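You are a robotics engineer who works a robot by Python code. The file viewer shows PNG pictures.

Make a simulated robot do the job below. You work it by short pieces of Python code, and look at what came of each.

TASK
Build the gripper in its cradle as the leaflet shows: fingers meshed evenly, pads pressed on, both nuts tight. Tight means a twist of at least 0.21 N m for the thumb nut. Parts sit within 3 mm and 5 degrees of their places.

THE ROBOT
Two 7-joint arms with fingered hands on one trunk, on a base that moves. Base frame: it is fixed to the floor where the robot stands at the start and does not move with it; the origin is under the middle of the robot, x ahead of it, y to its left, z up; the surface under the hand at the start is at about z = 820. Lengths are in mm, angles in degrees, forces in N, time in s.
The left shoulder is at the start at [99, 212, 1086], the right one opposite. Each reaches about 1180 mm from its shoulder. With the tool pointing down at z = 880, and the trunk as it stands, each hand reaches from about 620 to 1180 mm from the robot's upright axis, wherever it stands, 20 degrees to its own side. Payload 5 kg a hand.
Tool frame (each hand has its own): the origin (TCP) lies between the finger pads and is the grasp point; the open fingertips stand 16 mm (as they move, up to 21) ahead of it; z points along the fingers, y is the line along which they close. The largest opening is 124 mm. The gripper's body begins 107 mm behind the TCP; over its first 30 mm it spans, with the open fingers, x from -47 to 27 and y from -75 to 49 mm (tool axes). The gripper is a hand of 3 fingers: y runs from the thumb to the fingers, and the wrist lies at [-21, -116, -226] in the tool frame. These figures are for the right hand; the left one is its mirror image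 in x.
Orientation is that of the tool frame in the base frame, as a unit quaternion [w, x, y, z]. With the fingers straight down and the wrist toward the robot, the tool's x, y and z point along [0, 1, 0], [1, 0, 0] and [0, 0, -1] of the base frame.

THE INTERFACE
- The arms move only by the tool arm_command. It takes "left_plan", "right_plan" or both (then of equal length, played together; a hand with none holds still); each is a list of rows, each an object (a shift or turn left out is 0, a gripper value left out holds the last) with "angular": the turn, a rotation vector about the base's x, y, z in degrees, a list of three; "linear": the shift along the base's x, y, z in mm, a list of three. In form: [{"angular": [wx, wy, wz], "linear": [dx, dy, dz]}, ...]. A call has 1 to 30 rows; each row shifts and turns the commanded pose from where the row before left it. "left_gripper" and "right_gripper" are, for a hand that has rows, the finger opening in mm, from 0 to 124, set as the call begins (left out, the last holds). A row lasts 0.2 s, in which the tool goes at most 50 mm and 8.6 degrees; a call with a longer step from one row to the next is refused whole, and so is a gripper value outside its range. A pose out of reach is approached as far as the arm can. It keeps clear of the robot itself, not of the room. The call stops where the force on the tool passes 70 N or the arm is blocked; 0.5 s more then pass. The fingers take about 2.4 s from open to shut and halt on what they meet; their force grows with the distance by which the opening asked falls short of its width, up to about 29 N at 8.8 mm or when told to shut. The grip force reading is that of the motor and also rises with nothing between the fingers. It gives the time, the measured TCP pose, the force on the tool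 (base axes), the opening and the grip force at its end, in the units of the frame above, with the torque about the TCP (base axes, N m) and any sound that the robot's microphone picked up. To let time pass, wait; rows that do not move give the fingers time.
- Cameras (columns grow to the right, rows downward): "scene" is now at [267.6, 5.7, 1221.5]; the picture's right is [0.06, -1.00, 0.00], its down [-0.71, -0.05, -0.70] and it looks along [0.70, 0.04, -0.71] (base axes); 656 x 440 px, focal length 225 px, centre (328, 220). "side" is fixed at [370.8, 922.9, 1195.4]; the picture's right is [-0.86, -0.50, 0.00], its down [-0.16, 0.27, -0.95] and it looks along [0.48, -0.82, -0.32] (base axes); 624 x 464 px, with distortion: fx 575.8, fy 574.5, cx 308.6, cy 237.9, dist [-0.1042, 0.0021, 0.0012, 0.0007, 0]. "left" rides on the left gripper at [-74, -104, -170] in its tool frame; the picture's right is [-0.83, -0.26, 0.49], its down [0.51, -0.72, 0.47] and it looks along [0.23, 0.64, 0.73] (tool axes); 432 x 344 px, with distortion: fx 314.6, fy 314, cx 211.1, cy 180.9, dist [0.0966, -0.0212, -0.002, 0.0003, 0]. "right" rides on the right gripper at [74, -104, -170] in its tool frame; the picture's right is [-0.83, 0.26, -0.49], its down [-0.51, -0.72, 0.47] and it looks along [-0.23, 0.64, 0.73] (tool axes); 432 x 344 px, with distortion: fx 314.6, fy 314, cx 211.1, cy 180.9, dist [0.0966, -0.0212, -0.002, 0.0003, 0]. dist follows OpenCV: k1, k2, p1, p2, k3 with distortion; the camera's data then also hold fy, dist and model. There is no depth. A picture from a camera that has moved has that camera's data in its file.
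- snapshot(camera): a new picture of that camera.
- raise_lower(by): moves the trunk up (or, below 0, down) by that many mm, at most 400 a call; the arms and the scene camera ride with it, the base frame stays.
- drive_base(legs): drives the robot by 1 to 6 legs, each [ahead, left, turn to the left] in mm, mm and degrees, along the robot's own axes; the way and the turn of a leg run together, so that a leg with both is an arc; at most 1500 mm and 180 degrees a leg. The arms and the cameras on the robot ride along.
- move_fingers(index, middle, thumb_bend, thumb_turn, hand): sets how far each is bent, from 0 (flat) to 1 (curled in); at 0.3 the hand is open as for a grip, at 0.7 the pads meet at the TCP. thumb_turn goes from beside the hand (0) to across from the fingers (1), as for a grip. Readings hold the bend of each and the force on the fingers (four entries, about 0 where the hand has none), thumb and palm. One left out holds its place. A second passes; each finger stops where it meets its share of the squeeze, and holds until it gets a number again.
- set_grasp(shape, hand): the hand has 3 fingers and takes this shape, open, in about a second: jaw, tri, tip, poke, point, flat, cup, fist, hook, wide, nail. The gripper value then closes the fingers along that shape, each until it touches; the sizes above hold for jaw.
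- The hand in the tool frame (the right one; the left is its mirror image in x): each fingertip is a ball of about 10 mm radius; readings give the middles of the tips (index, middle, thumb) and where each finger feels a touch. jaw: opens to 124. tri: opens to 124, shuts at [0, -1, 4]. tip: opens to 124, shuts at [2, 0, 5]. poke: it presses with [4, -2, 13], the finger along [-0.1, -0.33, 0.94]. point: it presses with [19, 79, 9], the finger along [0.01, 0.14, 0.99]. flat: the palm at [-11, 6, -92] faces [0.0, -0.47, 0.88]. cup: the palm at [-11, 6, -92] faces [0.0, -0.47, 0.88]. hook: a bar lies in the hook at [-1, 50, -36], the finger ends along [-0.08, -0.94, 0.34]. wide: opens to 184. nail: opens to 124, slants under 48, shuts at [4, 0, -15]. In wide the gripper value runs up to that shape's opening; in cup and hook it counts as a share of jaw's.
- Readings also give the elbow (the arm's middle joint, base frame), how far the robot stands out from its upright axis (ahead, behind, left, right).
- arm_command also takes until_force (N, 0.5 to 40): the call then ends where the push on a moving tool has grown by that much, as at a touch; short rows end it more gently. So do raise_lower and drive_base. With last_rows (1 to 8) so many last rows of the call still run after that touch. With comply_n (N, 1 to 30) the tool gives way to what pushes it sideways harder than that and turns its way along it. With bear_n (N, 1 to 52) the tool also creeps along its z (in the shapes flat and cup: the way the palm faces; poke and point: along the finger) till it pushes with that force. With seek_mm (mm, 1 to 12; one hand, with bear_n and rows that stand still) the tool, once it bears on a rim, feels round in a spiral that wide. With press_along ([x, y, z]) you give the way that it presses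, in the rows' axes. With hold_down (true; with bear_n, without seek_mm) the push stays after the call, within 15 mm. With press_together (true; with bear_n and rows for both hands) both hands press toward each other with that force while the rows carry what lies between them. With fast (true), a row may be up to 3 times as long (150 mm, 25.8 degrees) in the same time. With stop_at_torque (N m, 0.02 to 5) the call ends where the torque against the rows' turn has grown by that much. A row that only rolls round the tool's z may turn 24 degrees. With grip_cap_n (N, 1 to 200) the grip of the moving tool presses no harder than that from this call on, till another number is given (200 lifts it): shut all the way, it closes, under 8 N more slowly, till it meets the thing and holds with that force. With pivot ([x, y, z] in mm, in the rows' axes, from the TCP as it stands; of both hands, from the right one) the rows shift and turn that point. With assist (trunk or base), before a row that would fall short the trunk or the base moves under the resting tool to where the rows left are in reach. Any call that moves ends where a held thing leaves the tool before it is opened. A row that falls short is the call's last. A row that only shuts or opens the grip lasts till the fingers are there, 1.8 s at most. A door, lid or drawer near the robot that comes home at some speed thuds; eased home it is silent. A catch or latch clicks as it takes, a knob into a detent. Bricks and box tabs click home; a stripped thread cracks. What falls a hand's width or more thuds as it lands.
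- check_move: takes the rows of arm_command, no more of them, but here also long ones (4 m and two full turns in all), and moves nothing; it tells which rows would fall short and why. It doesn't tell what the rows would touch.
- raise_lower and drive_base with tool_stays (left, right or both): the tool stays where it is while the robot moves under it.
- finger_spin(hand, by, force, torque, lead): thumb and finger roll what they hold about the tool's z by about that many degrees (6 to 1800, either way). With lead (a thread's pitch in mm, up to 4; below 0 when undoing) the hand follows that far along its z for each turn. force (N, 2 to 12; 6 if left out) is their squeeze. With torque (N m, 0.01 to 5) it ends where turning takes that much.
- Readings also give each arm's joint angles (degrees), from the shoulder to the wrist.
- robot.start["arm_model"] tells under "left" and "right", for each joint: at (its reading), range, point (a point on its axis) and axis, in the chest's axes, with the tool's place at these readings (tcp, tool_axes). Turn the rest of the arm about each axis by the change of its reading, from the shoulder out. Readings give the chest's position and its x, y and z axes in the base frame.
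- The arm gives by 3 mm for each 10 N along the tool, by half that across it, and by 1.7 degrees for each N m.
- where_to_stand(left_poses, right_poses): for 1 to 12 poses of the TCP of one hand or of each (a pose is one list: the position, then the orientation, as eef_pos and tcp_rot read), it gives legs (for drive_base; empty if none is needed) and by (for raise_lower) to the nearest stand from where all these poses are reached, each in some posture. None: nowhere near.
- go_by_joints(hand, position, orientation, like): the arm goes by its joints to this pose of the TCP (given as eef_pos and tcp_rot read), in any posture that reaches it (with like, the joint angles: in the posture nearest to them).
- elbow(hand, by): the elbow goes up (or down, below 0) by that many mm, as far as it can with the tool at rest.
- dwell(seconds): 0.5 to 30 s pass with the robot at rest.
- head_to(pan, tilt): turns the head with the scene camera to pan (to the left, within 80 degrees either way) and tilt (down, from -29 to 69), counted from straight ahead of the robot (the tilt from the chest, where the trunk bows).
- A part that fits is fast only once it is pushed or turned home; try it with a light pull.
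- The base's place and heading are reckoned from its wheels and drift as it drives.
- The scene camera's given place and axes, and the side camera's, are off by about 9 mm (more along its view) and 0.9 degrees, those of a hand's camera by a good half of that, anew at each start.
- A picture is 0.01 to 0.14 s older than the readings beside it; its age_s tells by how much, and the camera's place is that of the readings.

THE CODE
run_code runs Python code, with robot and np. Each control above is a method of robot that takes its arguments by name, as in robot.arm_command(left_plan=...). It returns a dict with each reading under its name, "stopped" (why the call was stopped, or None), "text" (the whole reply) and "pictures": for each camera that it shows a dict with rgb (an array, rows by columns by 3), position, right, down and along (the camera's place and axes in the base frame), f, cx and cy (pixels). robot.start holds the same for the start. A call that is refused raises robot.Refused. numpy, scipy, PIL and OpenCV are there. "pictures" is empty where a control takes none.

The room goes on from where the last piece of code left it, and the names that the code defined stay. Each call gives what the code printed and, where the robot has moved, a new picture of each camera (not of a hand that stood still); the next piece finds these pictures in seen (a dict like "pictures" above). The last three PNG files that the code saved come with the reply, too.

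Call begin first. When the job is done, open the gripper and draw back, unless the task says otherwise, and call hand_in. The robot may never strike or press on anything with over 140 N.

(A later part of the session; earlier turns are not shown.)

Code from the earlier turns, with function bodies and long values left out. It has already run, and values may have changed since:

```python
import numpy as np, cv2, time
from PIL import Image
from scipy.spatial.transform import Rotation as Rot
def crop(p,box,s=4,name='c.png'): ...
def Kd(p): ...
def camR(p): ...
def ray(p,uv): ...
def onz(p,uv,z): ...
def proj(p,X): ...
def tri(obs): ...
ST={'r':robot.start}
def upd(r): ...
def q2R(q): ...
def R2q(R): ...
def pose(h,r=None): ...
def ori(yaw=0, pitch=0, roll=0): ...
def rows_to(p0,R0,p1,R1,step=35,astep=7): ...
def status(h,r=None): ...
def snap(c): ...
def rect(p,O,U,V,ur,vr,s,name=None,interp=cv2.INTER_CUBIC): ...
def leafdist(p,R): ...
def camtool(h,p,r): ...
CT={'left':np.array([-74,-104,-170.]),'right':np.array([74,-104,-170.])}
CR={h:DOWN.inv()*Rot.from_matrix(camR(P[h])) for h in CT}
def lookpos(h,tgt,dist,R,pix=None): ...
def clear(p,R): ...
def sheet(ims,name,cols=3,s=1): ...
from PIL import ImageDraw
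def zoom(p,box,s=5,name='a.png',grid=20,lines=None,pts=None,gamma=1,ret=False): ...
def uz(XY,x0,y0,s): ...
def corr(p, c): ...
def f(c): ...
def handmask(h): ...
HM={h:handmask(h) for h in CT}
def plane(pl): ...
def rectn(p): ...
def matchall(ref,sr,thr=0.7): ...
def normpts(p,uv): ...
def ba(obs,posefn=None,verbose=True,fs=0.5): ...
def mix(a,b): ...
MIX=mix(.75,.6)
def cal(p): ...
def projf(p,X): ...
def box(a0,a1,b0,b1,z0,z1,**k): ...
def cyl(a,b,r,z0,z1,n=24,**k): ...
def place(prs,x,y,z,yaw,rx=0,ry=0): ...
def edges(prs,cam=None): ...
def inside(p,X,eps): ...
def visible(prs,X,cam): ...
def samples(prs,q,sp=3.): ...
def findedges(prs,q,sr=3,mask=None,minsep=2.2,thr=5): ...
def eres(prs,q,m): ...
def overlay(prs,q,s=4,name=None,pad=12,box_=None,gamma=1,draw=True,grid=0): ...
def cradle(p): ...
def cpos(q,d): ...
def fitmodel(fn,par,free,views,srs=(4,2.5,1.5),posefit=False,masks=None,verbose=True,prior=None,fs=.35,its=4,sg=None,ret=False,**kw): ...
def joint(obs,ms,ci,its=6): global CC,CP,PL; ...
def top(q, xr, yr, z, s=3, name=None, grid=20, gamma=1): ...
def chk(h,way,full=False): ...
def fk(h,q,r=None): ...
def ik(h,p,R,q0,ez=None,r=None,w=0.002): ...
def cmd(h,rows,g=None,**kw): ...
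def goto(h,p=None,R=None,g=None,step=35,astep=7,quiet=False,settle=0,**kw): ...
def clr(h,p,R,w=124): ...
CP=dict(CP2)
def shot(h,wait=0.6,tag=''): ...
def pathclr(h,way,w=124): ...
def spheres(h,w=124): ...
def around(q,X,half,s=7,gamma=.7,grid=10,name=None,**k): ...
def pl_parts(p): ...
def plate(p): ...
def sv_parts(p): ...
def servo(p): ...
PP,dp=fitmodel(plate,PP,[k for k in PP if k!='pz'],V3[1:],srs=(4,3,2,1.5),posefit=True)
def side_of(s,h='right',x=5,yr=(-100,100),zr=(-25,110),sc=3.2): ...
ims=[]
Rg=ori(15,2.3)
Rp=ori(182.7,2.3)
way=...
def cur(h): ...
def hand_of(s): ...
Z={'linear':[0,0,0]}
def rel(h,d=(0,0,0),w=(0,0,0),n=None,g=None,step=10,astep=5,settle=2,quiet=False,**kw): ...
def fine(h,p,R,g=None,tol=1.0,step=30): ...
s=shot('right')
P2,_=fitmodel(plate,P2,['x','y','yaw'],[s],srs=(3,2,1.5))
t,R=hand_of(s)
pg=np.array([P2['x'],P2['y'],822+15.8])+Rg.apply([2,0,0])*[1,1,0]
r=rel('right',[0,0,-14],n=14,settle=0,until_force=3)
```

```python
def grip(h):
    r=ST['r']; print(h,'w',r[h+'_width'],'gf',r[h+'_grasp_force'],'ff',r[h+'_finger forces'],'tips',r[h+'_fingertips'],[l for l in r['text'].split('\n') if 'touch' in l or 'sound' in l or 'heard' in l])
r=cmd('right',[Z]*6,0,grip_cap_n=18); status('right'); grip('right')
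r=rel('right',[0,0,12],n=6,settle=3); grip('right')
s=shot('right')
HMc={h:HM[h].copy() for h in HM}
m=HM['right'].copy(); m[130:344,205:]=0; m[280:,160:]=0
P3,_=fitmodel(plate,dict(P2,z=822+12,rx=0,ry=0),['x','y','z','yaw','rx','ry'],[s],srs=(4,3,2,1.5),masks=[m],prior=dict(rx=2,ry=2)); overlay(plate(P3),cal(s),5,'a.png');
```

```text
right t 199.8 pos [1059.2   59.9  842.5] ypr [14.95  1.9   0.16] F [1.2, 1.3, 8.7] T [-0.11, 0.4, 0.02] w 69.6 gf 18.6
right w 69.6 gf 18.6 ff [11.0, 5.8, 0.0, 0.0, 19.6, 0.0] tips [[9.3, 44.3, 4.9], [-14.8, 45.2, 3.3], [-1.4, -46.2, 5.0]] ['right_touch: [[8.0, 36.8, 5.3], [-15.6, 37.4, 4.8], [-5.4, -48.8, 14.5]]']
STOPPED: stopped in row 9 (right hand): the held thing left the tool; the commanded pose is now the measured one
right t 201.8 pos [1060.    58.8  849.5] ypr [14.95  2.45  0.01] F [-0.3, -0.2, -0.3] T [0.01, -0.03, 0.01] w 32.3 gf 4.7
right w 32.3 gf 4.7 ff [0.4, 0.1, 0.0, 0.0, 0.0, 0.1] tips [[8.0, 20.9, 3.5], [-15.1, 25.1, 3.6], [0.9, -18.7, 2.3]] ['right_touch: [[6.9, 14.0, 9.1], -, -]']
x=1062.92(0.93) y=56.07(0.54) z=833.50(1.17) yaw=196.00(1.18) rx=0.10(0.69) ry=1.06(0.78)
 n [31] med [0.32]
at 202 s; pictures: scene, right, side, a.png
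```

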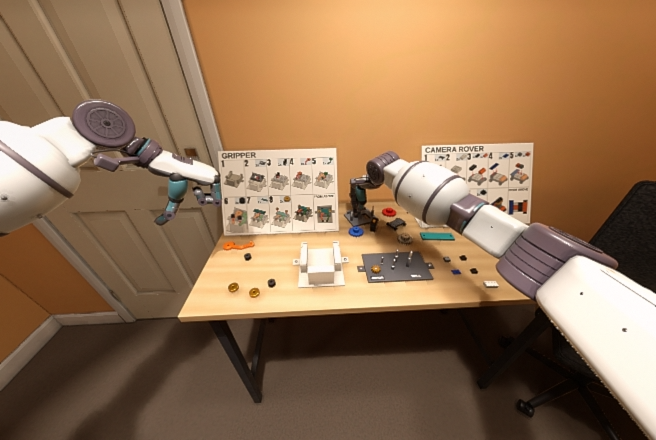

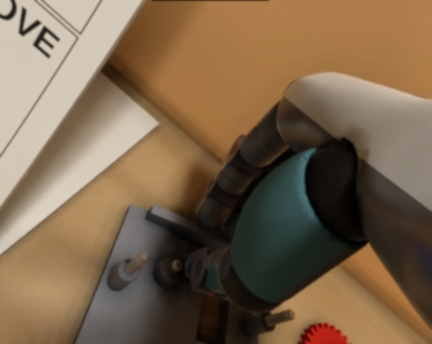

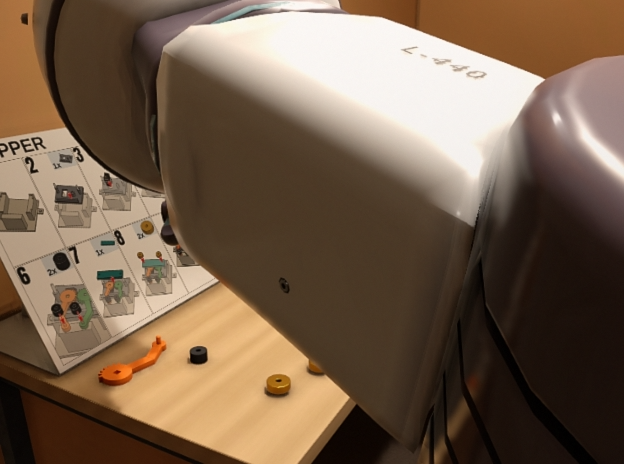

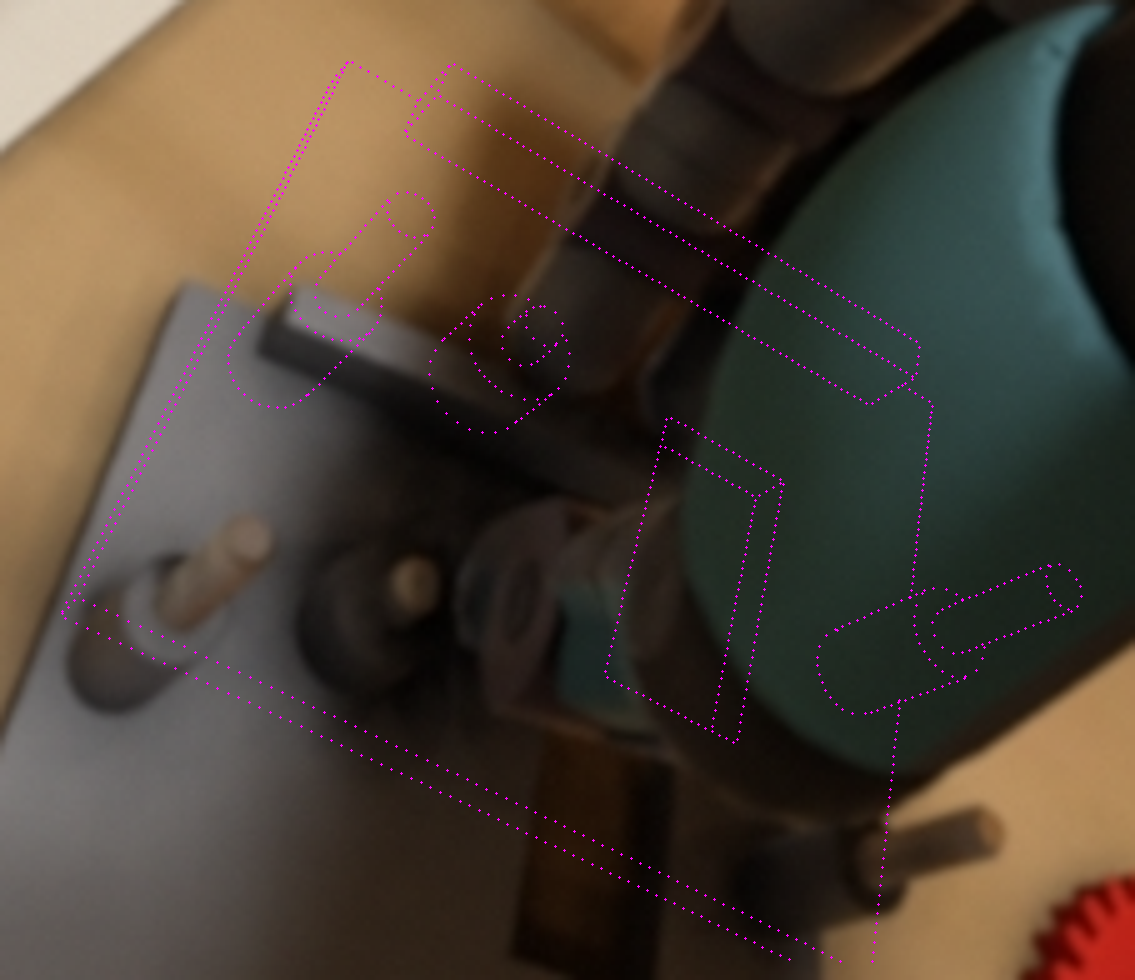

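```python
rel('right',[0,0,0],g=42,settle=3)
rel('right',[0,0,70])
goto('right',[960,-10,950],ori(15,0),g=124,settle=3)
s1=shot('right')
goto('right',[990,-30,960],ori(40,-10),settle=3)
s2=shot('right')
sheet([top(cal(s),(900,1130),(-60,150),827,4,grid=10,gamma=.7) for s in(s1,s2)],'a.png',2)
```

```text
right t 205.7 pos [1060.    58.8  849.2] ypr [14.95  2.45  0.01] F [-0.2, 0.2, 0.0] T [0.0, 0.02, 0.01] w 39.7 gf 0.0
right t 207.6 pos [1059.8   59.7  919.2] ypr [14.95  2.45  0.01] F [0.2, -0.3, 0.0] T [0.01, 0.02, 0.02] w 39.7 gf 0.0
right t 209.4 pos [958.8 -12.6 950.6] ypr [14.95 -0.09 -0.07] F [0.7, 0.1, -0.1] T [0.01, -0.03, 0.0] w 116.9 gf 0.0
right t 211.5 pos [990.4 -28.4 960.8] ypr [40.   -9.86 -0.04] F [0.1, -0.3, 0.1] T [0.03, -0.01, 0.0] w 116.6 gf 0.1
at 212 s; pictures: scene, right, side, a.png
```

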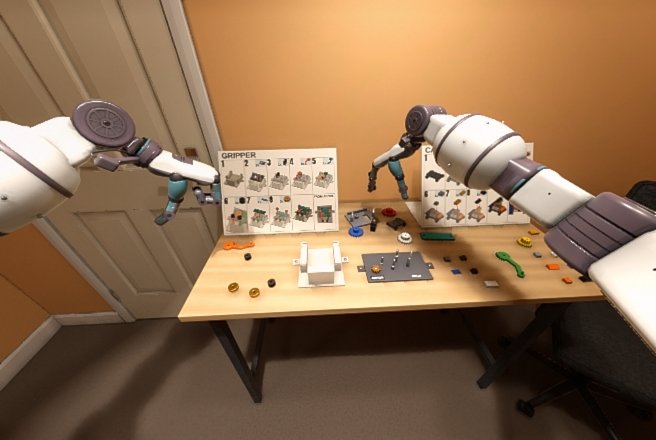

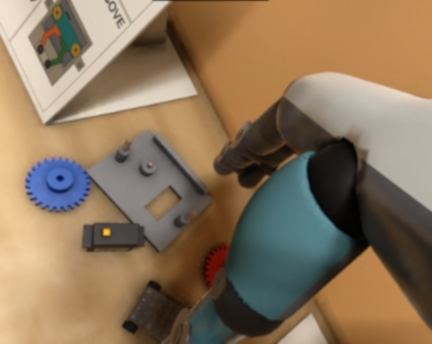

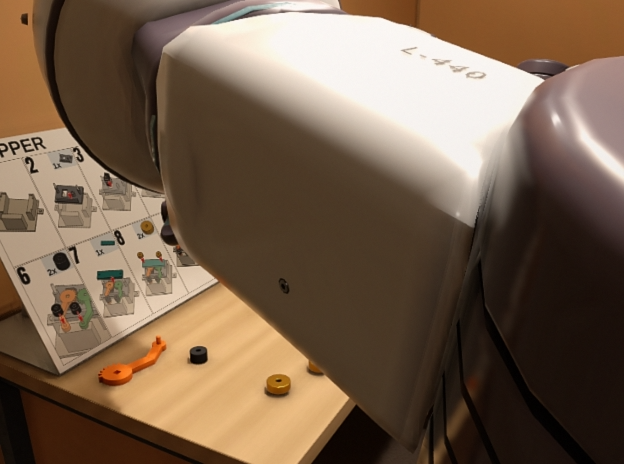

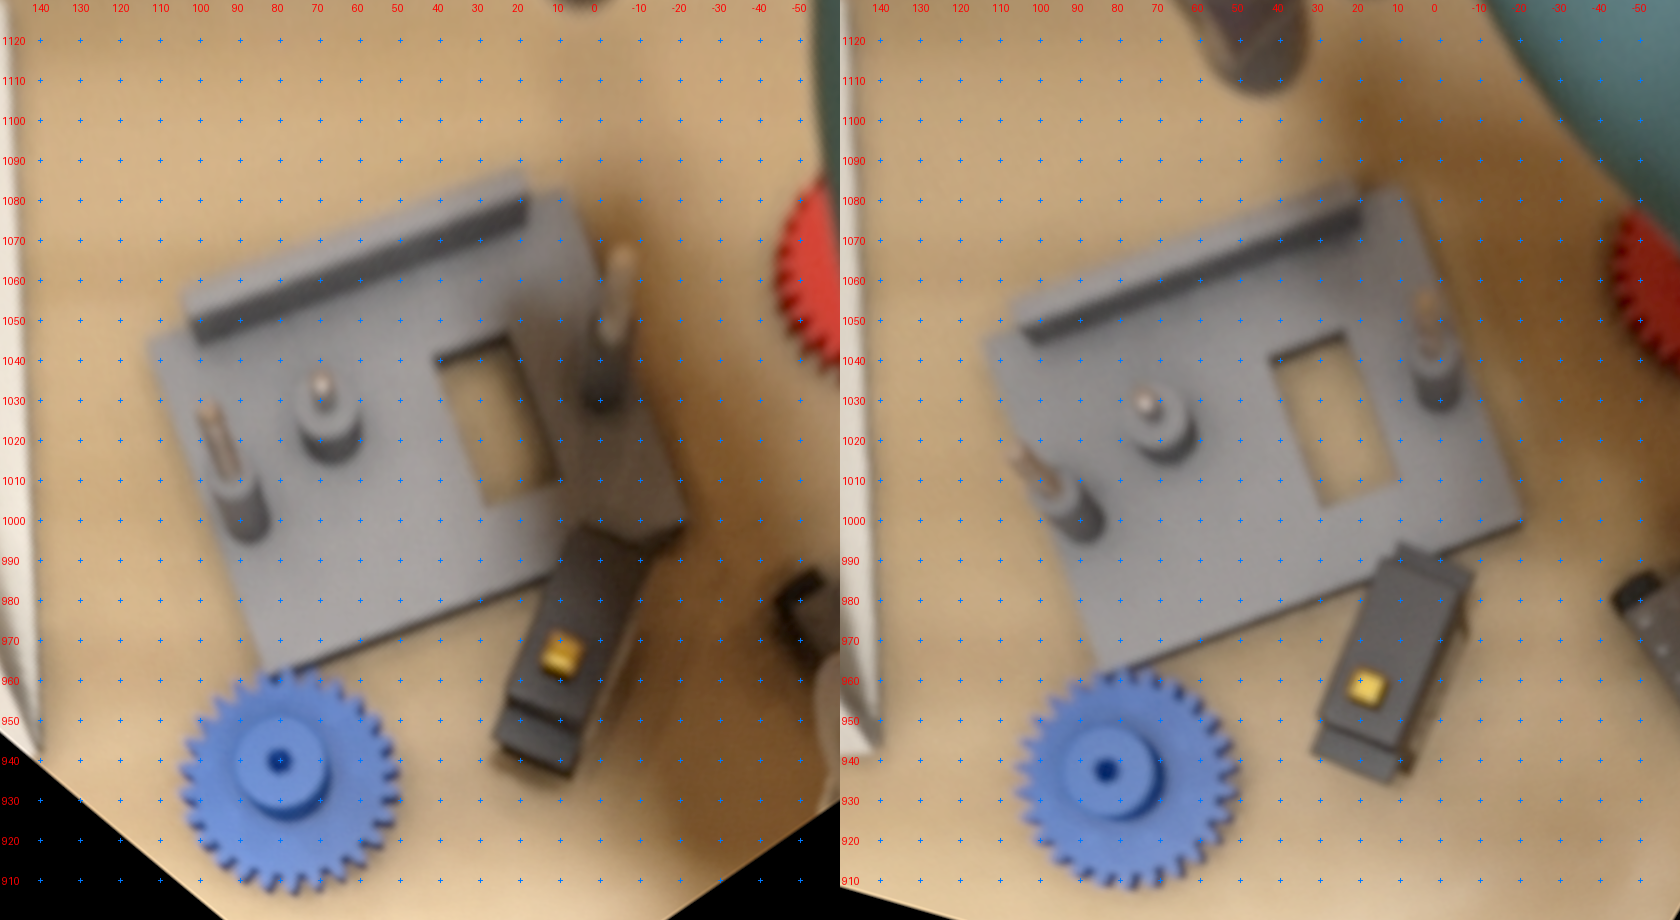

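```python
mj=HM['right'].copy(); cv2.fillPoly(mj,[np.array([(290,90),(208,160),(212,182),(238,195),(222,270),(185,295),(158,325),(158,344),(432,344),(432,90)],'i4')],0)
P2,dp=fitmodel(plate,dict(PP,x=1022,y=46,yaw=200,z=821.5),['x','y','z','yaw'],[s1,s2],srs=(4,3,2,1.5),masks=[mj,mj],posefit=True)
def w_(P,a,b,z=0): return np.array([P['x'],P['y'],P['z']])+Rot.from_euler('ZYX',[P['yaw'],P.get('ry',0),P.get('rx',0)],degrees=True).apply([a,b,z])
def gpose(P):
    Rg=ori(P['yaw']-180,0.5); return w_(P,(-44.4+2.0)/2,-19.9,7.2+14.2),Rg
pg,Rg=gpose(P2); print(pg,clr('right',pg,Rg,56))
fine('right',pg+[0,0,60],Rg,g=56)
s=shot('right',1.0); grip('right')
m=mj.copy(); m[140:,160:]&=np.where(np.add.outer(np.arange(140,344)*0,np.arange(160,432))>175,0,255).astype('u1')
P3,_=fitmodel(plate,P2,['x','y','yaw'],[s],srs=(3,2,1.5),masks=[m]); overlay(plate(P3),cal(s),5,'a.png',gamma=.7); print(hand_of(s)[0],gpose(P3)[0])
```

```text
x=1021.51(0.46) y=46.35(0.49) z=822.05(0.50) yaw=200.22(0.10)
 n [319, 325] med [0.22 0.19]
[1034.52   72.35  843.45] {'leaf': 35, 'leaf2': 164, 'wall': 48, 'zmin': 828}
right t 217.6 pos [1034.    72.2  904.2] ypr [20.36  0.6   0.14] F [0.1, -0.2, -0.2] T [0.02, 0.02, 0.0] w 56.0 gf 0.1
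right w 56.0 gf 0.1 ff [0.1, 0.2, 0.0, 0.1, 0.0, 0.1] tips [[7.2, 38.2, 5.5], [-15.3, 36.2, 5.0], [0.1, -37.7, 3.4]] []
x=1022.10(0.32) y=46.58(0.20) yaw=200.38(0.47)
 n [82] med [0.28]
[1034.22   72.57  904.13] [1035.04   72.61  843.45]
at 219 s; pictures: scene, right, side, a.png
```

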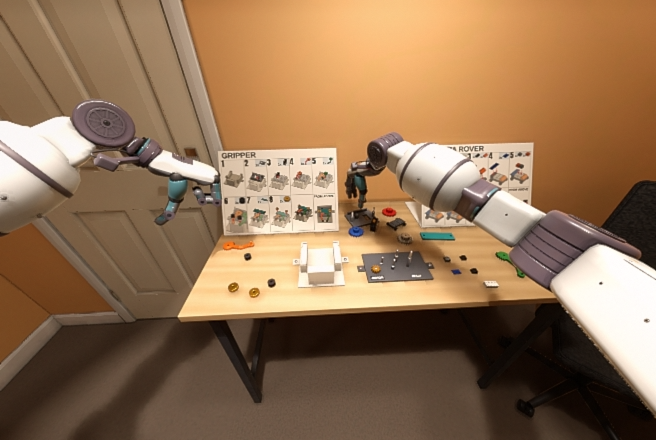

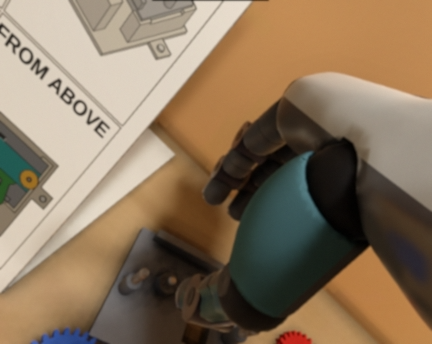

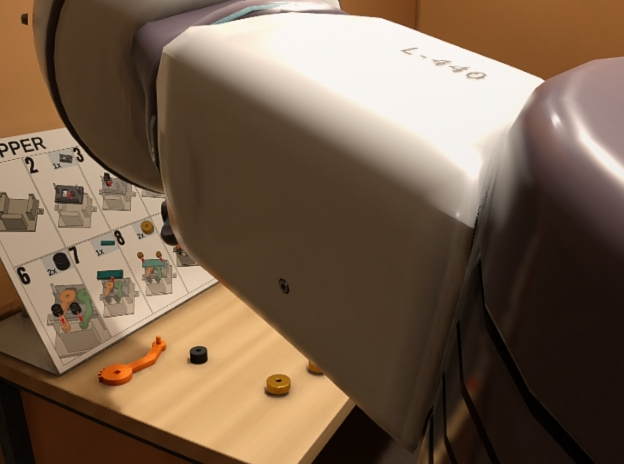

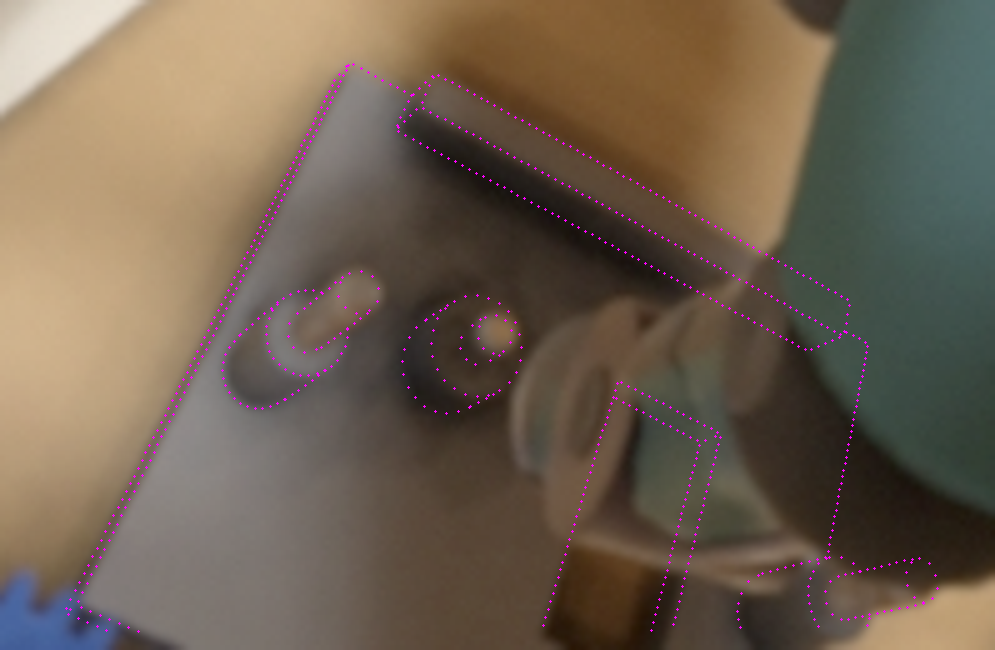

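```python
rel('right',[0.8,0,-48],n=10,settle=2,until_force=6)
r=rel('right',[0,0,-18],n=18,settle=0,until_force=2.5); grip('right')
s=shot('right',.6)
m=mj.copy(); m[140:,200:]=0; m[255:,170:]=0
P3,_=fitmodel(plate,P2,['x','y','yaw'],[s],srs=(3,2,1.5),masks=[m]); overlay(plate(P3),cal(s),5,'a.png',gamma=.7); print(hand_of(s)[0],gpose(P3)[0])
```

```text
right t 221.2 pos [1034.7   73.8  856. ] ypr [20.36  0.6   0.14] F [1.6, -0.4, -0.3] T [0.02, 0.02, 0.01] w 56.0 gf 0.0
STOPPED: stopped in row 16 (right hand): the force on the tool changed by as much as was asked; the commanded pose now lies on the row's line, as far along as the tool got
right t 224.9 pos [1034.9   72.7  844.2] ypr [20.36  0.6   0.14] F [-0.2, 0.7, -0.2] T [0.0, 0.0, 0.02] w 56.0 gf 0.0
right w 56.0 gf 0.0 ff [0.0, 0.0, 0.1, 0.0, 0.3, 0.1] tips [[7.2, 38.2, 5.5], [-15.3, 36.2, 5.0], [0.1, -38.7, 3.2]] []
x=1022.22(0.13) y=46.22(0.14) yaw=200.21(0.21)
 n [98] med [0.19]
[1034.75   72.67  844.26] [1035.24   72.22  843.45]
at 225 s; pictures: scene, right, side, a.png
```

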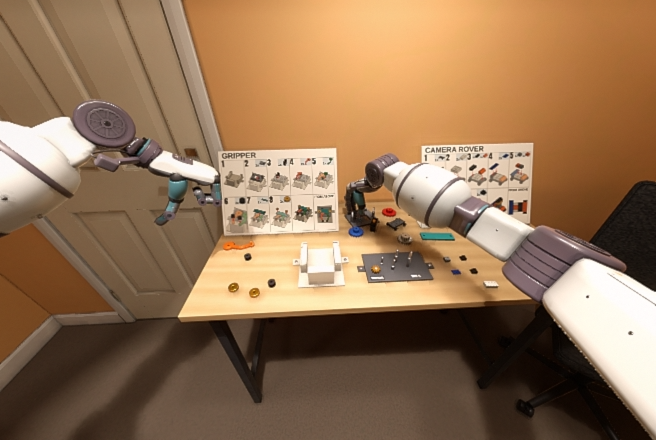

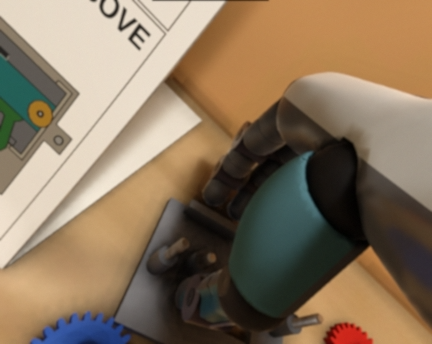

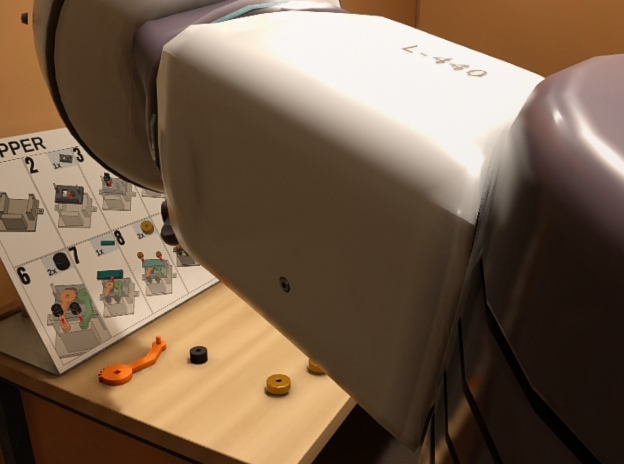

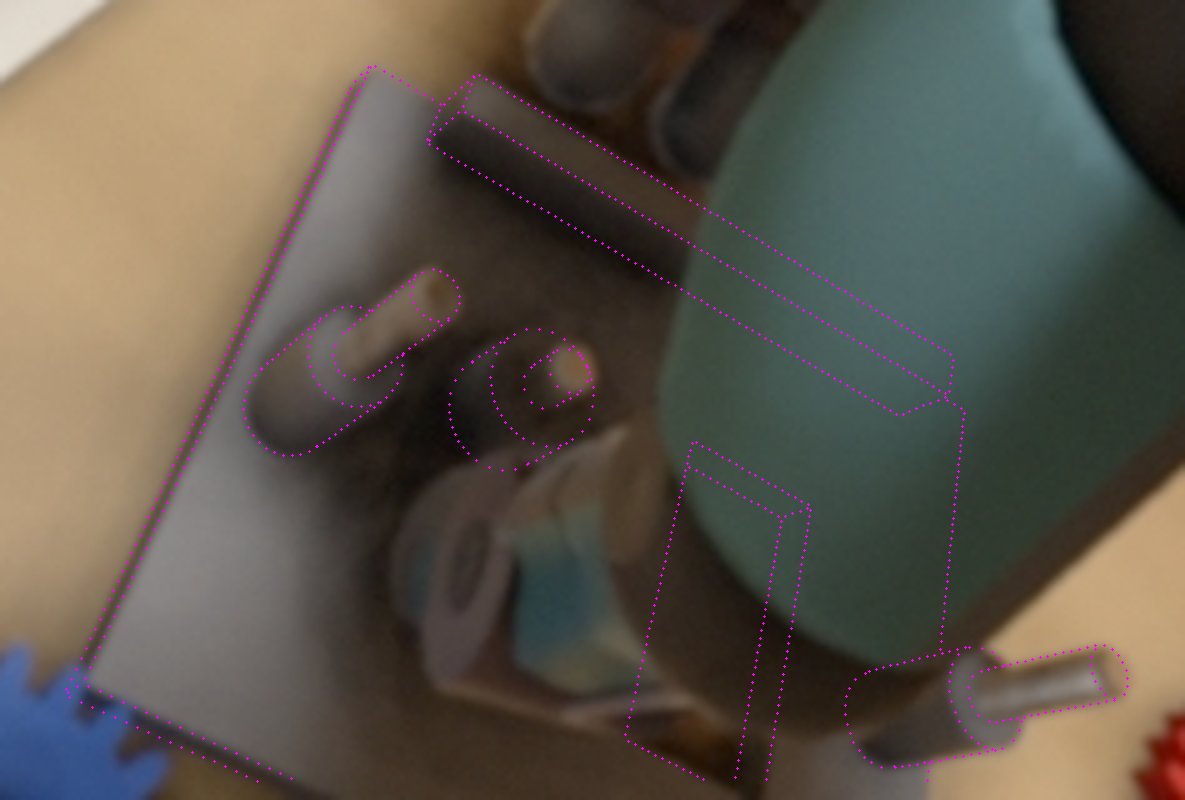

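```python
rel('right',[0.4,0,-0.6],n=1,settle=1)
r=cmd('right',[Z]*6,42,grip_cap_n=14); status('right'); grip('right')
r=upd(robot.dwell(seconds=1)); status('right'); grip('right')
```

```text
right t 226.1 pos [1035.    72.8  844.6] ypr [20.36  0.6   0.14] F [1.6, 0.9, 2.9] T [0.01, 0.13, 0.02] w 55.3 gf 0.1
right t 228.4 pos [1034.9   72.9  844.7] ypr [20.36  0.6   0.14] F [0.3, 0.9, 2.6] T [-0.01, 0.1, -0.01] w 41.7 gf 0.7
right w 41.7 gf 0.7 ff [0.9, 1.3, 0.0, 0.0, 3.6, 0.0] tips [[7.4, 31.8, 5.0], [-15.0, 31.0, 4.6], [0.1, -31.5, 3.1]] ['right_touch: [[7.3, 22.2, 4.8], [-14.8, 22.8, 4.9], [1.1, -29.5, 9.9]]']
right t 229.4 pos [1034.9   72.9  844.7] ypr [20.36  0.6   0.14] F [0.2, -0.7, 3.0] T [-0.02, 0.07, 0.0] w 41.6 gf 0.6
right w 41.6 gf 0.6 ff [0.8, 1.1, 0.0, 0.0, 3.4, 0.1] tips [[7.4, 31.8, 5.0], [-15.0, 31.0, 4.6], [-0.3, -33.4, 4.5]] ['right_touch: [[8.0, 22.6, 4.8], [-15.3, 24.0, 4.7], [2.4, -29.6, 9.7]]']
at 229 s; pictures: scene, right, side
```

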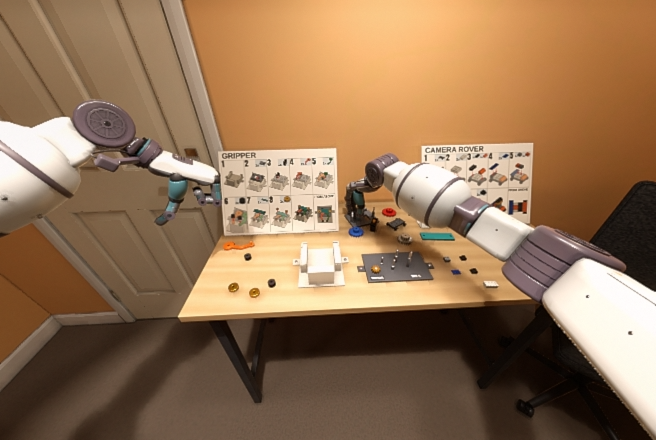

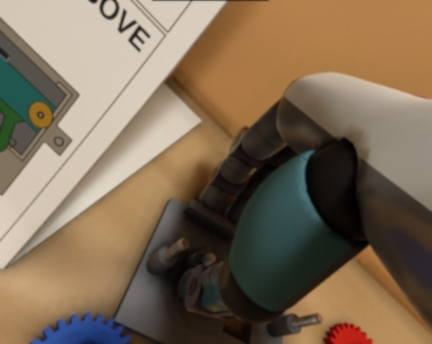

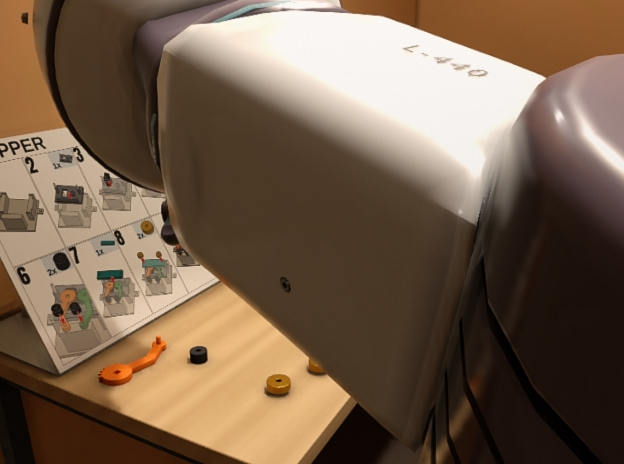

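```python
r=cmd('right',[Z]*6,37.5); status('right'); grip('right')
r=upd(robot.dwell(seconds=0.6)); status('right'); grip('right')
```

```text
right t 231.0 pos [1034.7   72.8  844.1] ypr [20.36  0.38  0.26] F [0.3, 0.5, 2.7] T [-0.04, 0.11, 0.07] w 41.7 gf 13.7
right w 41.7 gf 13.7 ff [7.7, 5.0, 0.1, 0.1, 14.8, 0.0] tips [[8.2, 29.8, 5.4], [-15.9, 29.4, 4.8], [-0.5, -31.1, 3.4]] ['right_touch: [[7.3, 23.4, 5.0], [-15.9, 23.0, 4.3], [0.8, -26.3, 5.5]]']
right t 231.6 pos [1034.7   72.8  844.1] ypr [20.36  0.4   0.42] F [1.0, -0.2, 2.6] T [0.0, 0.15, 0.04] w 41.7 gf 13.5
right w 41.7 gf 13.5 ff [7.8, 5.0, 0.1, 0.0, 15.0, 0.1] tips [[8.2, 29.8, 5.4], [-15.9, 29.4, 4.8], [-0.5, -31.1, 3.4]] ['right_touch: [[8.0, 23.2, 5.0], [-16.4, 23.4, 4.2], [0.0, -25.7, 4.8]]']
at 232 s; pictures: scene, side
```

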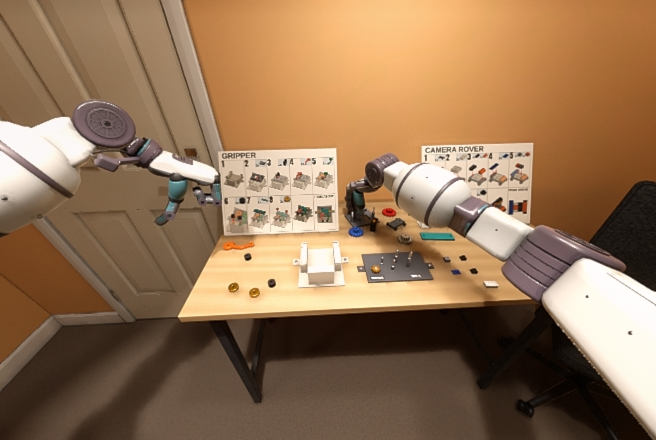

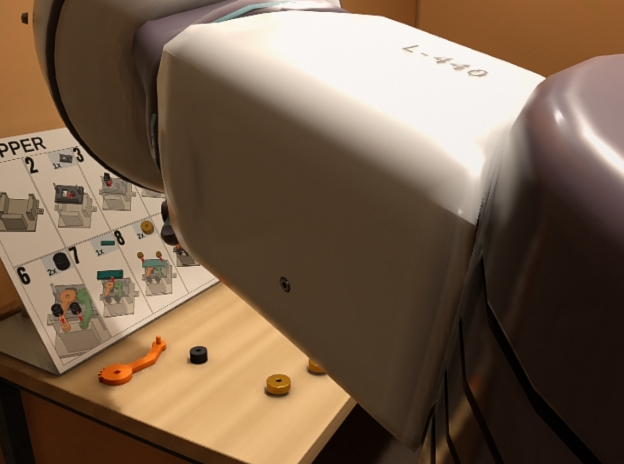

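```python
rel('right',[5,1,4],n=4,settle=1); grip('right')
rel('right',[10,0,12],n=5,settle=3); grip('right')
s=shot('right',.6)
mh=mj.copy(); mh[140:,200:]=0; mh[245:,168:]=0
P3,_=fitmodel(plate,dict(P3,x=P3['x']+15,y=P3['y']+1,z=822+15,rx=0,ry=0),['x','y','z','yaw','rx','ry'],[s],srs=(5,3,2,1.5),masks=[mh],prior=dict(rx=2,ry=2,z=2)); overlay(plate(P3),cal(s),5,'a.png',gamma=.7);
```

```text
right t 233.0 pos [1041.1   72.8  848.8] ypr [20.52  0.63  0.3 ] F [-0.7, -0.4, -1.3] T [0.03, -0.01, -0.01] w 41.4 gf 13.4
right w 41.4 gf 13.4 ff [7.4, 4.5, 0.0, 0.1, 11.8, 0.0] tips [[8.2, 29.8, 5.4], [-15.9, 29.4, 4.8], [-0.5, -31.1, 3.4]] ['right_touch: [[8.2, 23.7, 4.2], [-16.3, 22.0, 5.5], [-0.8, -23.9, 4.3]]']
right t 234.7 pos [1050.2   73.8  858.9] ypr [20.52  0.63  0.3 ] F [-0.1, -0.6, -0.1] T [0.01, -0.02, 0.02] w 41.4 gf 12.5
right w 41.4 gf 12.5 ff [7.0, 4.6, 0.0, 0.1, 11.6, 0.1] tips [[8.2, 29.0, 4.0], [-14.4, 29.9, 5.6], [-0.6, -30.9, 2.8]] ['right_touch: [[8.2, 21.5, 4.2], [-15.3, 23.3, 5.2], [-1.1, -23.0, 4.4]]']
x=1037.96(0.26) y=47.84(0.10) z=835.84(0.48) yaw=201.17(0.13) rx=-2.31(0.36) ry=0.76(0.31)
 n [145] med [0.15]
at 235 s; pictures: scene, right, side, a.png
```

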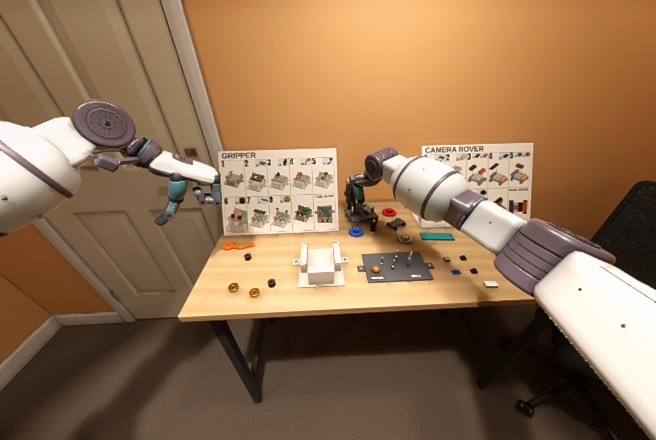

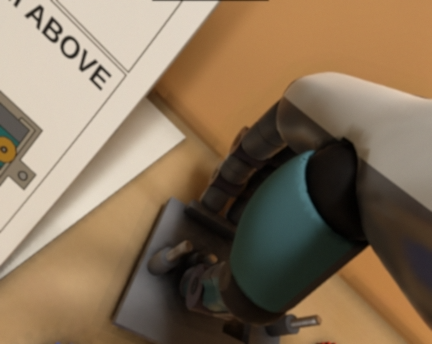

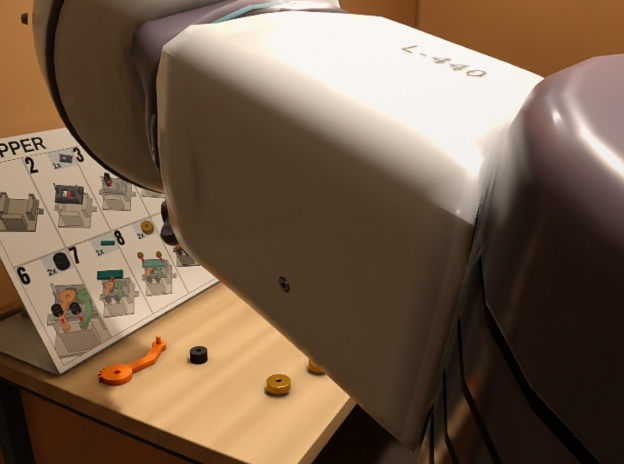

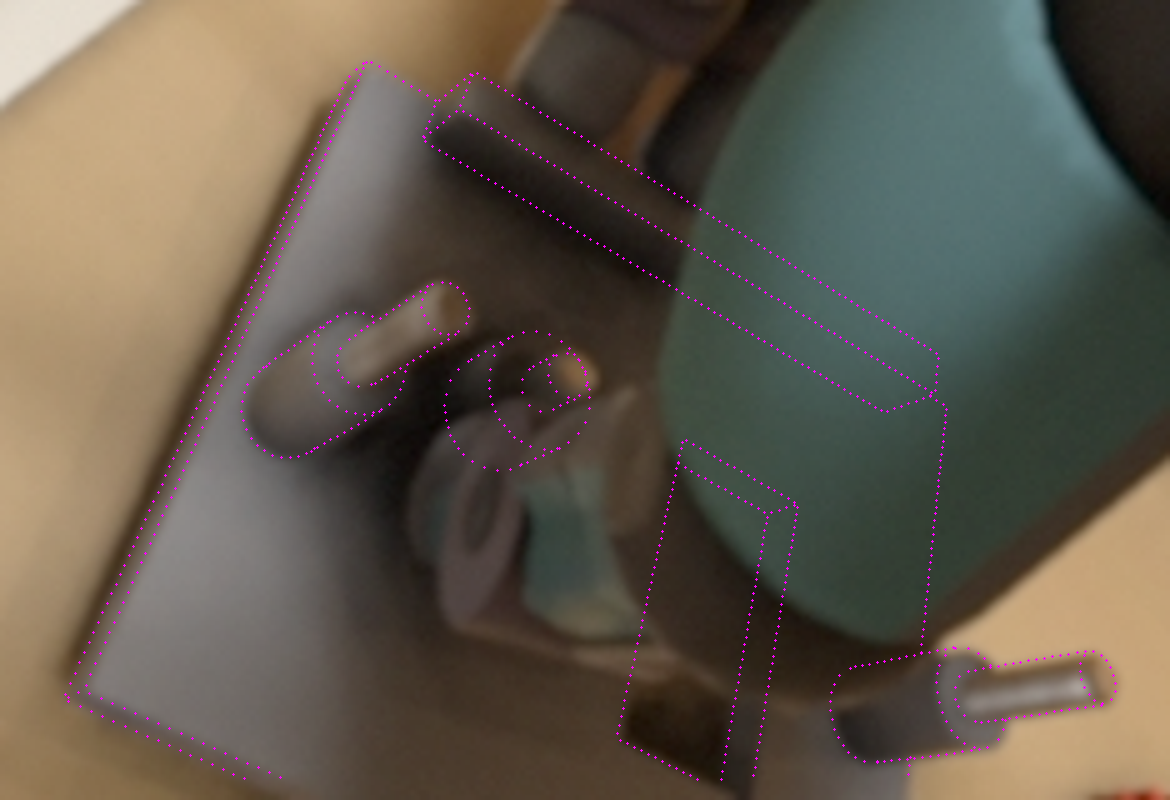

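```python
def toT(P): 
    return np.array([P['x'],P['y'],P['z']]),Rot.from_euler('ZYX',[P['yaw'],P.get('ry',0),P.get('rx',0)],degrees=True)
def setT(P,t,R):
    e=R.as_euler('ZYX',degrees=True); return dict(P,x=t[0],y=t[1],z=t[2],yaw=e[0],ry=e[1],rx=e[2])
def inhand(P,hp):
    t,R=toT(P); return hp[1].inv().apply(t-hp[0]),hp[1].inv()*R
def predict(P,G,hp): return setT(P,hp[0]+hp[1].apply(G[0]),hp[1]*G[1])
def handfor(G,t,R):
    Rh=R*G[1].inv(); return np.array(t)-Rh.apply(G[0]),Rh
G=inhand(P3,hand_of(s)); print(G[0])
rel('right',[0,-5,65],step=10,settle=0)
goto('right',[880,70,930],step=15); goto('right',[800,170,930],step=15,settle=2); grip('right')
way=[([800,170,930],ori(y,.5)) for y in(50,80,110,140,165,182.7)]+[([770,185,925],ori(182.7,.5)),([770,185,875],ori(182.7,.5))]
pathclr('right',way,46); chk('right',way)
s=shot('right',.6)
P3,_=fitmodel(plate,predict(P3,G,hand_of(s)),['x','y','z','yaw','rx','ry'],[s],srs=(3,2,1.5),masks=[mh],prior=dict(rx=2,ry=2,z=2)); print(inhand(P3,hand_of(s))[0],s['r']['right_elbow'])
```

```text
[-20.33 -20.74  22.91]
right t 237.2 pos [1051.    67.6  924.6] ypr [20.52  0.63  0.3 ] F [-0.7, -0.1, -1.8] T [0.01, -0.01, 0.0] w 41.6 gf 13.2
right t 240.0 pos [878.6  71.4 929.1] ypr [20.36  0.85  0.18] F [0.4, 0.0, 0.1] T [0.0, 0.0, 0.0] w 41.3 gf 12.9
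right t 242.5 pos [802.2 170.1 930.1] ypr [20.36  0.54  0.23] F [-0.6, -0.3, -0.9] T [0.02, 0.01, 0.01] w 40.6 gf 11.1
right w 40.6 gf 11.1 ff [5.8, 5.2, 0.1, 0.1, 10.8, 0.0] tips [[8.5, 30.4, 5.0], [-14.4, 29.9, 5.6], [0.3, -30.8, 2.1]] ['right_touch: [[8.3, 22.4, 5.3], [-15.0, 23.3, 5.1], [-0.4, -22.5, 4.1]]']
[800 170 930] {'leaf': 127, 'leaf2': 356, 'wall': 279, 'zmin': 915}
[800 170 930] {'leaf': 131, 'leaf2': 306, 'wall': 287, 'zmin': 915}
[800 170 930] {'leaf': 141, 'leaf2': 275, 'wall': 231, 'zmin': 915}
[800 170 930] {'leaf': 140, 'leaf2': 272, 'wall': 185, 'zmin': 915}
[800 170 930] {'leaf': 121, 'leaf2': 281, 'wall': 167, 'zmin': 915}
[800 170 930] {'leaf': 120, 'leaf2': 283, 'wall': 166, 'zmin': 915}
[770 185 925] {'leaf': 122, 'leaf2': 292, 'wall': 168, 'zmin': 910}
[770 185 875] {'leaf': 120, 'leaf2': 306, 'wall': 197, 'zmin': 860}
right every row is in reach
x=790.07(0.22) y=143.88(0.13) z=906.35(0.44) yaw=-159.24(0.17) rx=-0.90(0.34) ry=1.21(0.26)
 n [124] med [0.1]
[-21.13 -20.69  23.64] [517.9, -283.8, 1050.7]
at 243 s; pictures: scene, right, side
```

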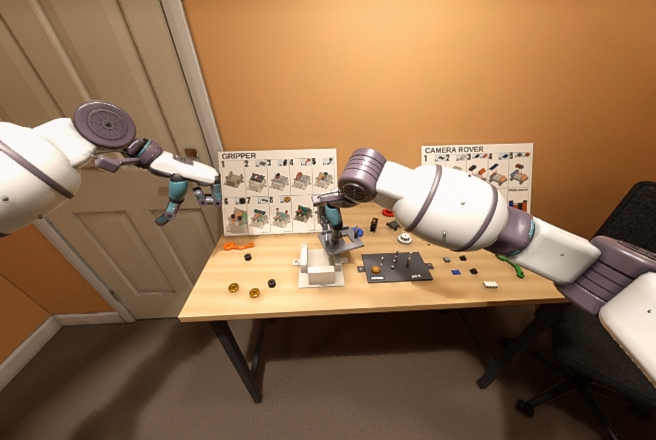

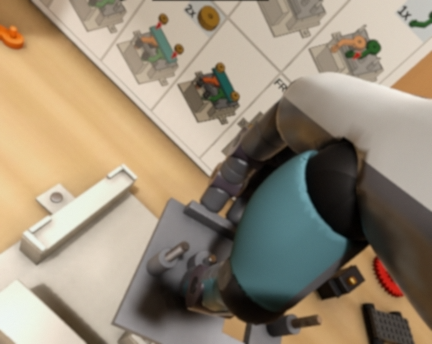

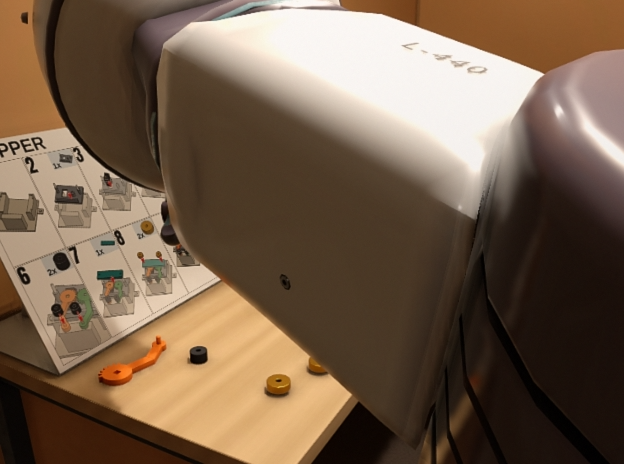

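```python
G=inhand(P3,hand_of(s))
goto('right',[785,190,922],ori(100,.5),astep=5); grip('right'); print(ST['r']['right_elbow'],ST['r']['right_joint angles'])
assert ST['r']['right_grasp_force']>7
ph,Rh=handfor(G,[CP['x'],CP['y'],822+33+40],Rot.from_euler('z',CP['yaw'],degrees=True)); print(ph)
goto('right',ph,Rh,astep=5,settle=3); grip('right'); print(ST['r']['right_elbow'],ST['r']['right_joint angles'])
s=shot('right',.5)
P3,_=fitmodel(plate,predict(P3,G,hand_of(s)),['x','y','z','yaw','rx','ry'],[s],srs=(3,2,1.5),masks=[mh],prior=dict(rx=2,ry=2,z=2)); print(inhand(P3,hand_of(s))[0])
overlay(plate(P3)+cradle(CP),cal(s),4,'a.png',gamma=.8);
```

```text
right t 246.8 pos [783.3 189.6 922.4] ypr [100.33   0.53  -0.51] F [-0.2, 0.7, -1.2] T [0.03, 0.02, 0.01] w 40.4 gf 9.8
right w 40.4 gf 9.8 ff [5.2, 4.0, 0.0, 0.0, 9.0, 0.0] tips [[8.5, 30.4, 5.0], [-14.4, 29.9, 5.6], [0.5, -32.7, 4.2]] ['right_touch: [[7.8, 22.2, 4.5], [-14.7, 22.0, 5.4], [-1.4, -24.6, 5.2]]']
[535.6, -248.0, 1052.6] [101.5, 28.6, -65.0, 87.6, 98.8, -77.6, -47.3]
[771.19 182.54 918.21]
right t 250.9 pos [772.2 182.4 918.3] ypr [-178.14   -0.81   -0.15] F [0.0, 0.3, -1.7] T [-0.04, 0.02, 0.01] w 40.3 gf 9.9
right w 40.3 gf 9.9 ff [5.1, 3.8, 0.0, 0.0, 8.7, 0.0] tips [[8.5, 30.4, 5.0], [-16.8, 30.7, 5.1], [0.5, -32.7, 4.2]] ['right_touch: [[7.7, 21.5, 5.3], [-16.1, 23.0, 5.1], [-1.4, -23.8, 4.6]]']
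[593.9, -127.3, 1176.9] [120.9, 14.0, -94.0, 67.9, 120.4, -107.9, -124.5]
x=792.36(0.24) y=203.72(0.13) z=894.34(0.48) yaw=2.19(0.15) rx=-1.57(0.34) ry=-0.68(0.30)
 n [136] med [0.23]
[-20.97 -20.87  24.01]
at 251 s; pictures: scene, right, side, a.png
```

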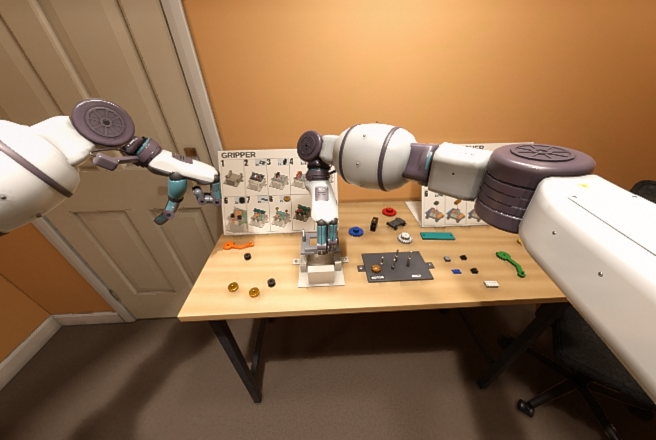

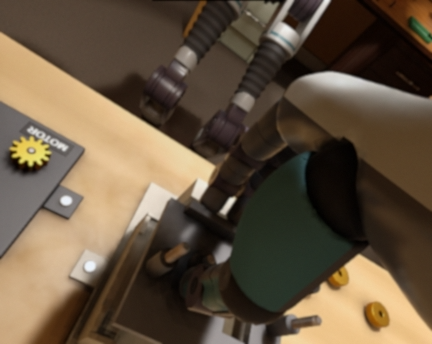

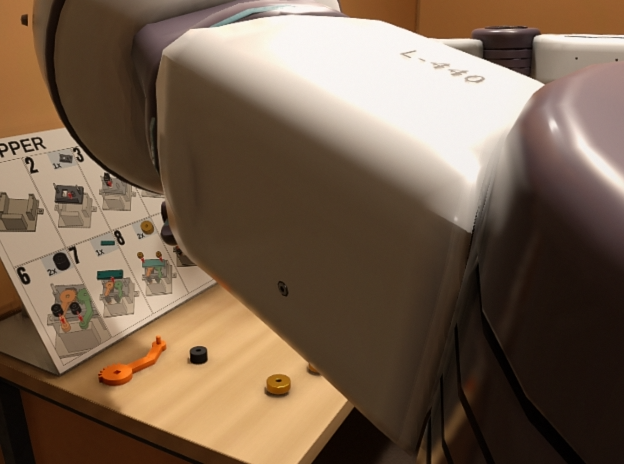

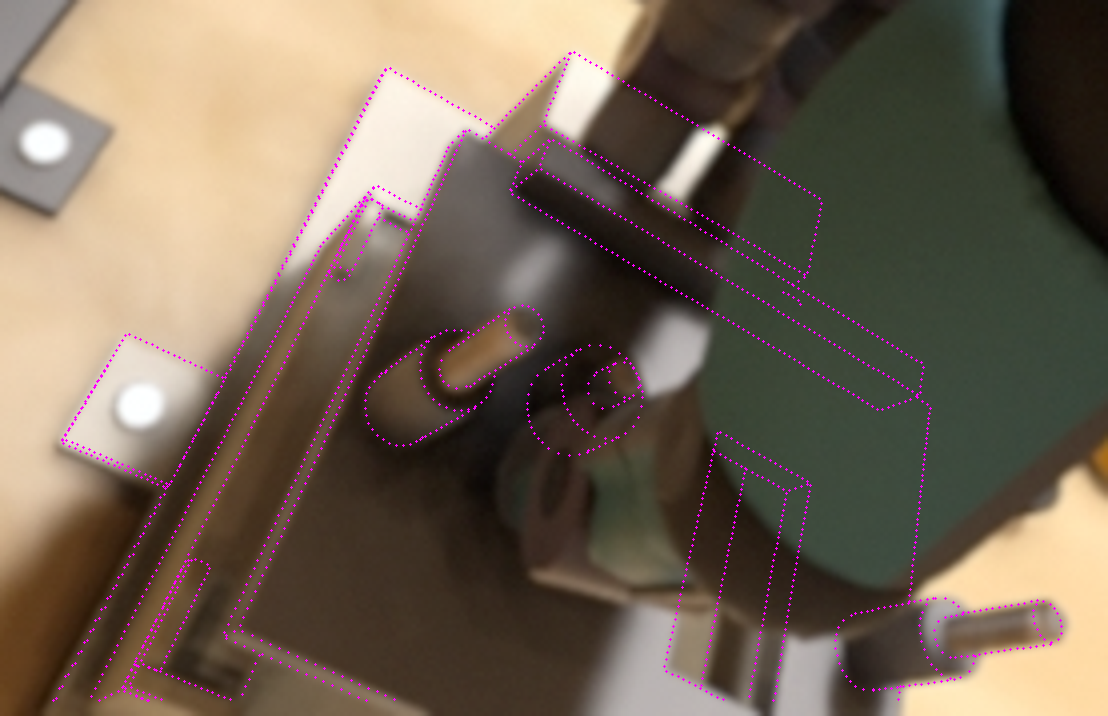

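```python
G=inhand(P3,hand_of(s))
Rc=Rot.from_euler('z',CP['yaw'],degrees=True)
ph,Rh=handfor(G,[CP['x'],CP['y'],822+33+13],Rc)
R=ori(-72,5); p=lookpos('left',[790,225,860],340,R); print(p)
def gap(pl,Rl,wl,pr,Rr,wr):
    a=spheres('left',wl);b=spheres('right',wr); A=Rl.apply(a[:,:3])+pl;B=Rr.apply(b[:,:3])+pr
    return (np.linalg.norm(A[:,None]-B[None],axis=2)-a[:,3,None]-b[None,:,3]).min()
print(gap(p,R,'curl',ph,Rh,46))
goto('left',p,R,settle=1)
t,Rn=hand_of(s); rel('right',ph-t,(Rh*Rn.inv()).as_rotvec(degrees=True),step=6); grip('right')
sr=shot('right',.5); sl=shot('left',0)
def both(p): return plate(p)+cradle(CP)
P4,dp=fitmodel(both,predict(P3,G,hand_of(sr)),['x','y','z','yaw','rx','ry'],[sl,sr],srs=(3,2,1.5),masks=[HM['left'],mh],prior=dict(rx=2,ry=2,z=2),posefit=True); print(dp, CP['x'],CP['y'],CP['yaw'])
sheet([overlay(both(P4),corr(cal(q),d),4,gamma=.8) for q,d in zip((sl,sr),dp)],'a.png',2)
```

```text
[839.11 338.79 965.35]
49.9915322968839
left t 253.1 pos [840.5 337.7 965.7] ypr [-72.05   4.92   0.27] F [-0.7, -0.2, -0.3] T [-0.02, -0.04, -0.02] w 93.9 gf 0.1
right t 254.7 pos [771.1 181.4 893.6] ypr [-177.73   -0.12   -1.86] F [0.6, -0.6, -1.4] T [-0.07, 0.02, 0.0] w 40.3 gf 9.5
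right w 40.3 gf 9.5 ff [5.0, 3.8, 0.0, 0.0, 8.5, 0.1] tips [[8.5, 30.4, 5.0], [-16.8, 30.7, 5.1], [0.5, -32.7, 4.2]] ['right_touch: [[7.8, 22.0, 3.6], [-16.0, 23.8, 5.9], [-0.5, -24.3, 5.4]]']
x=790.92(0.12) y=205.32(0.12) z=868.18(0.16) yaw=2.81(0.09) rx=0.33(0.18) ry=0.69(0.19)
 n [517, 305] med [0.24 0.32]
[[ 0.01  0.05  0.04  0.47  0.03  0.42]
 [-0.07  0.05 -0.03  0.26  1.08  0.25]] 791.2691598391954 204.7031571769499 2.7005244116395906
at 255 s; pictures: scene, right, left, side
```

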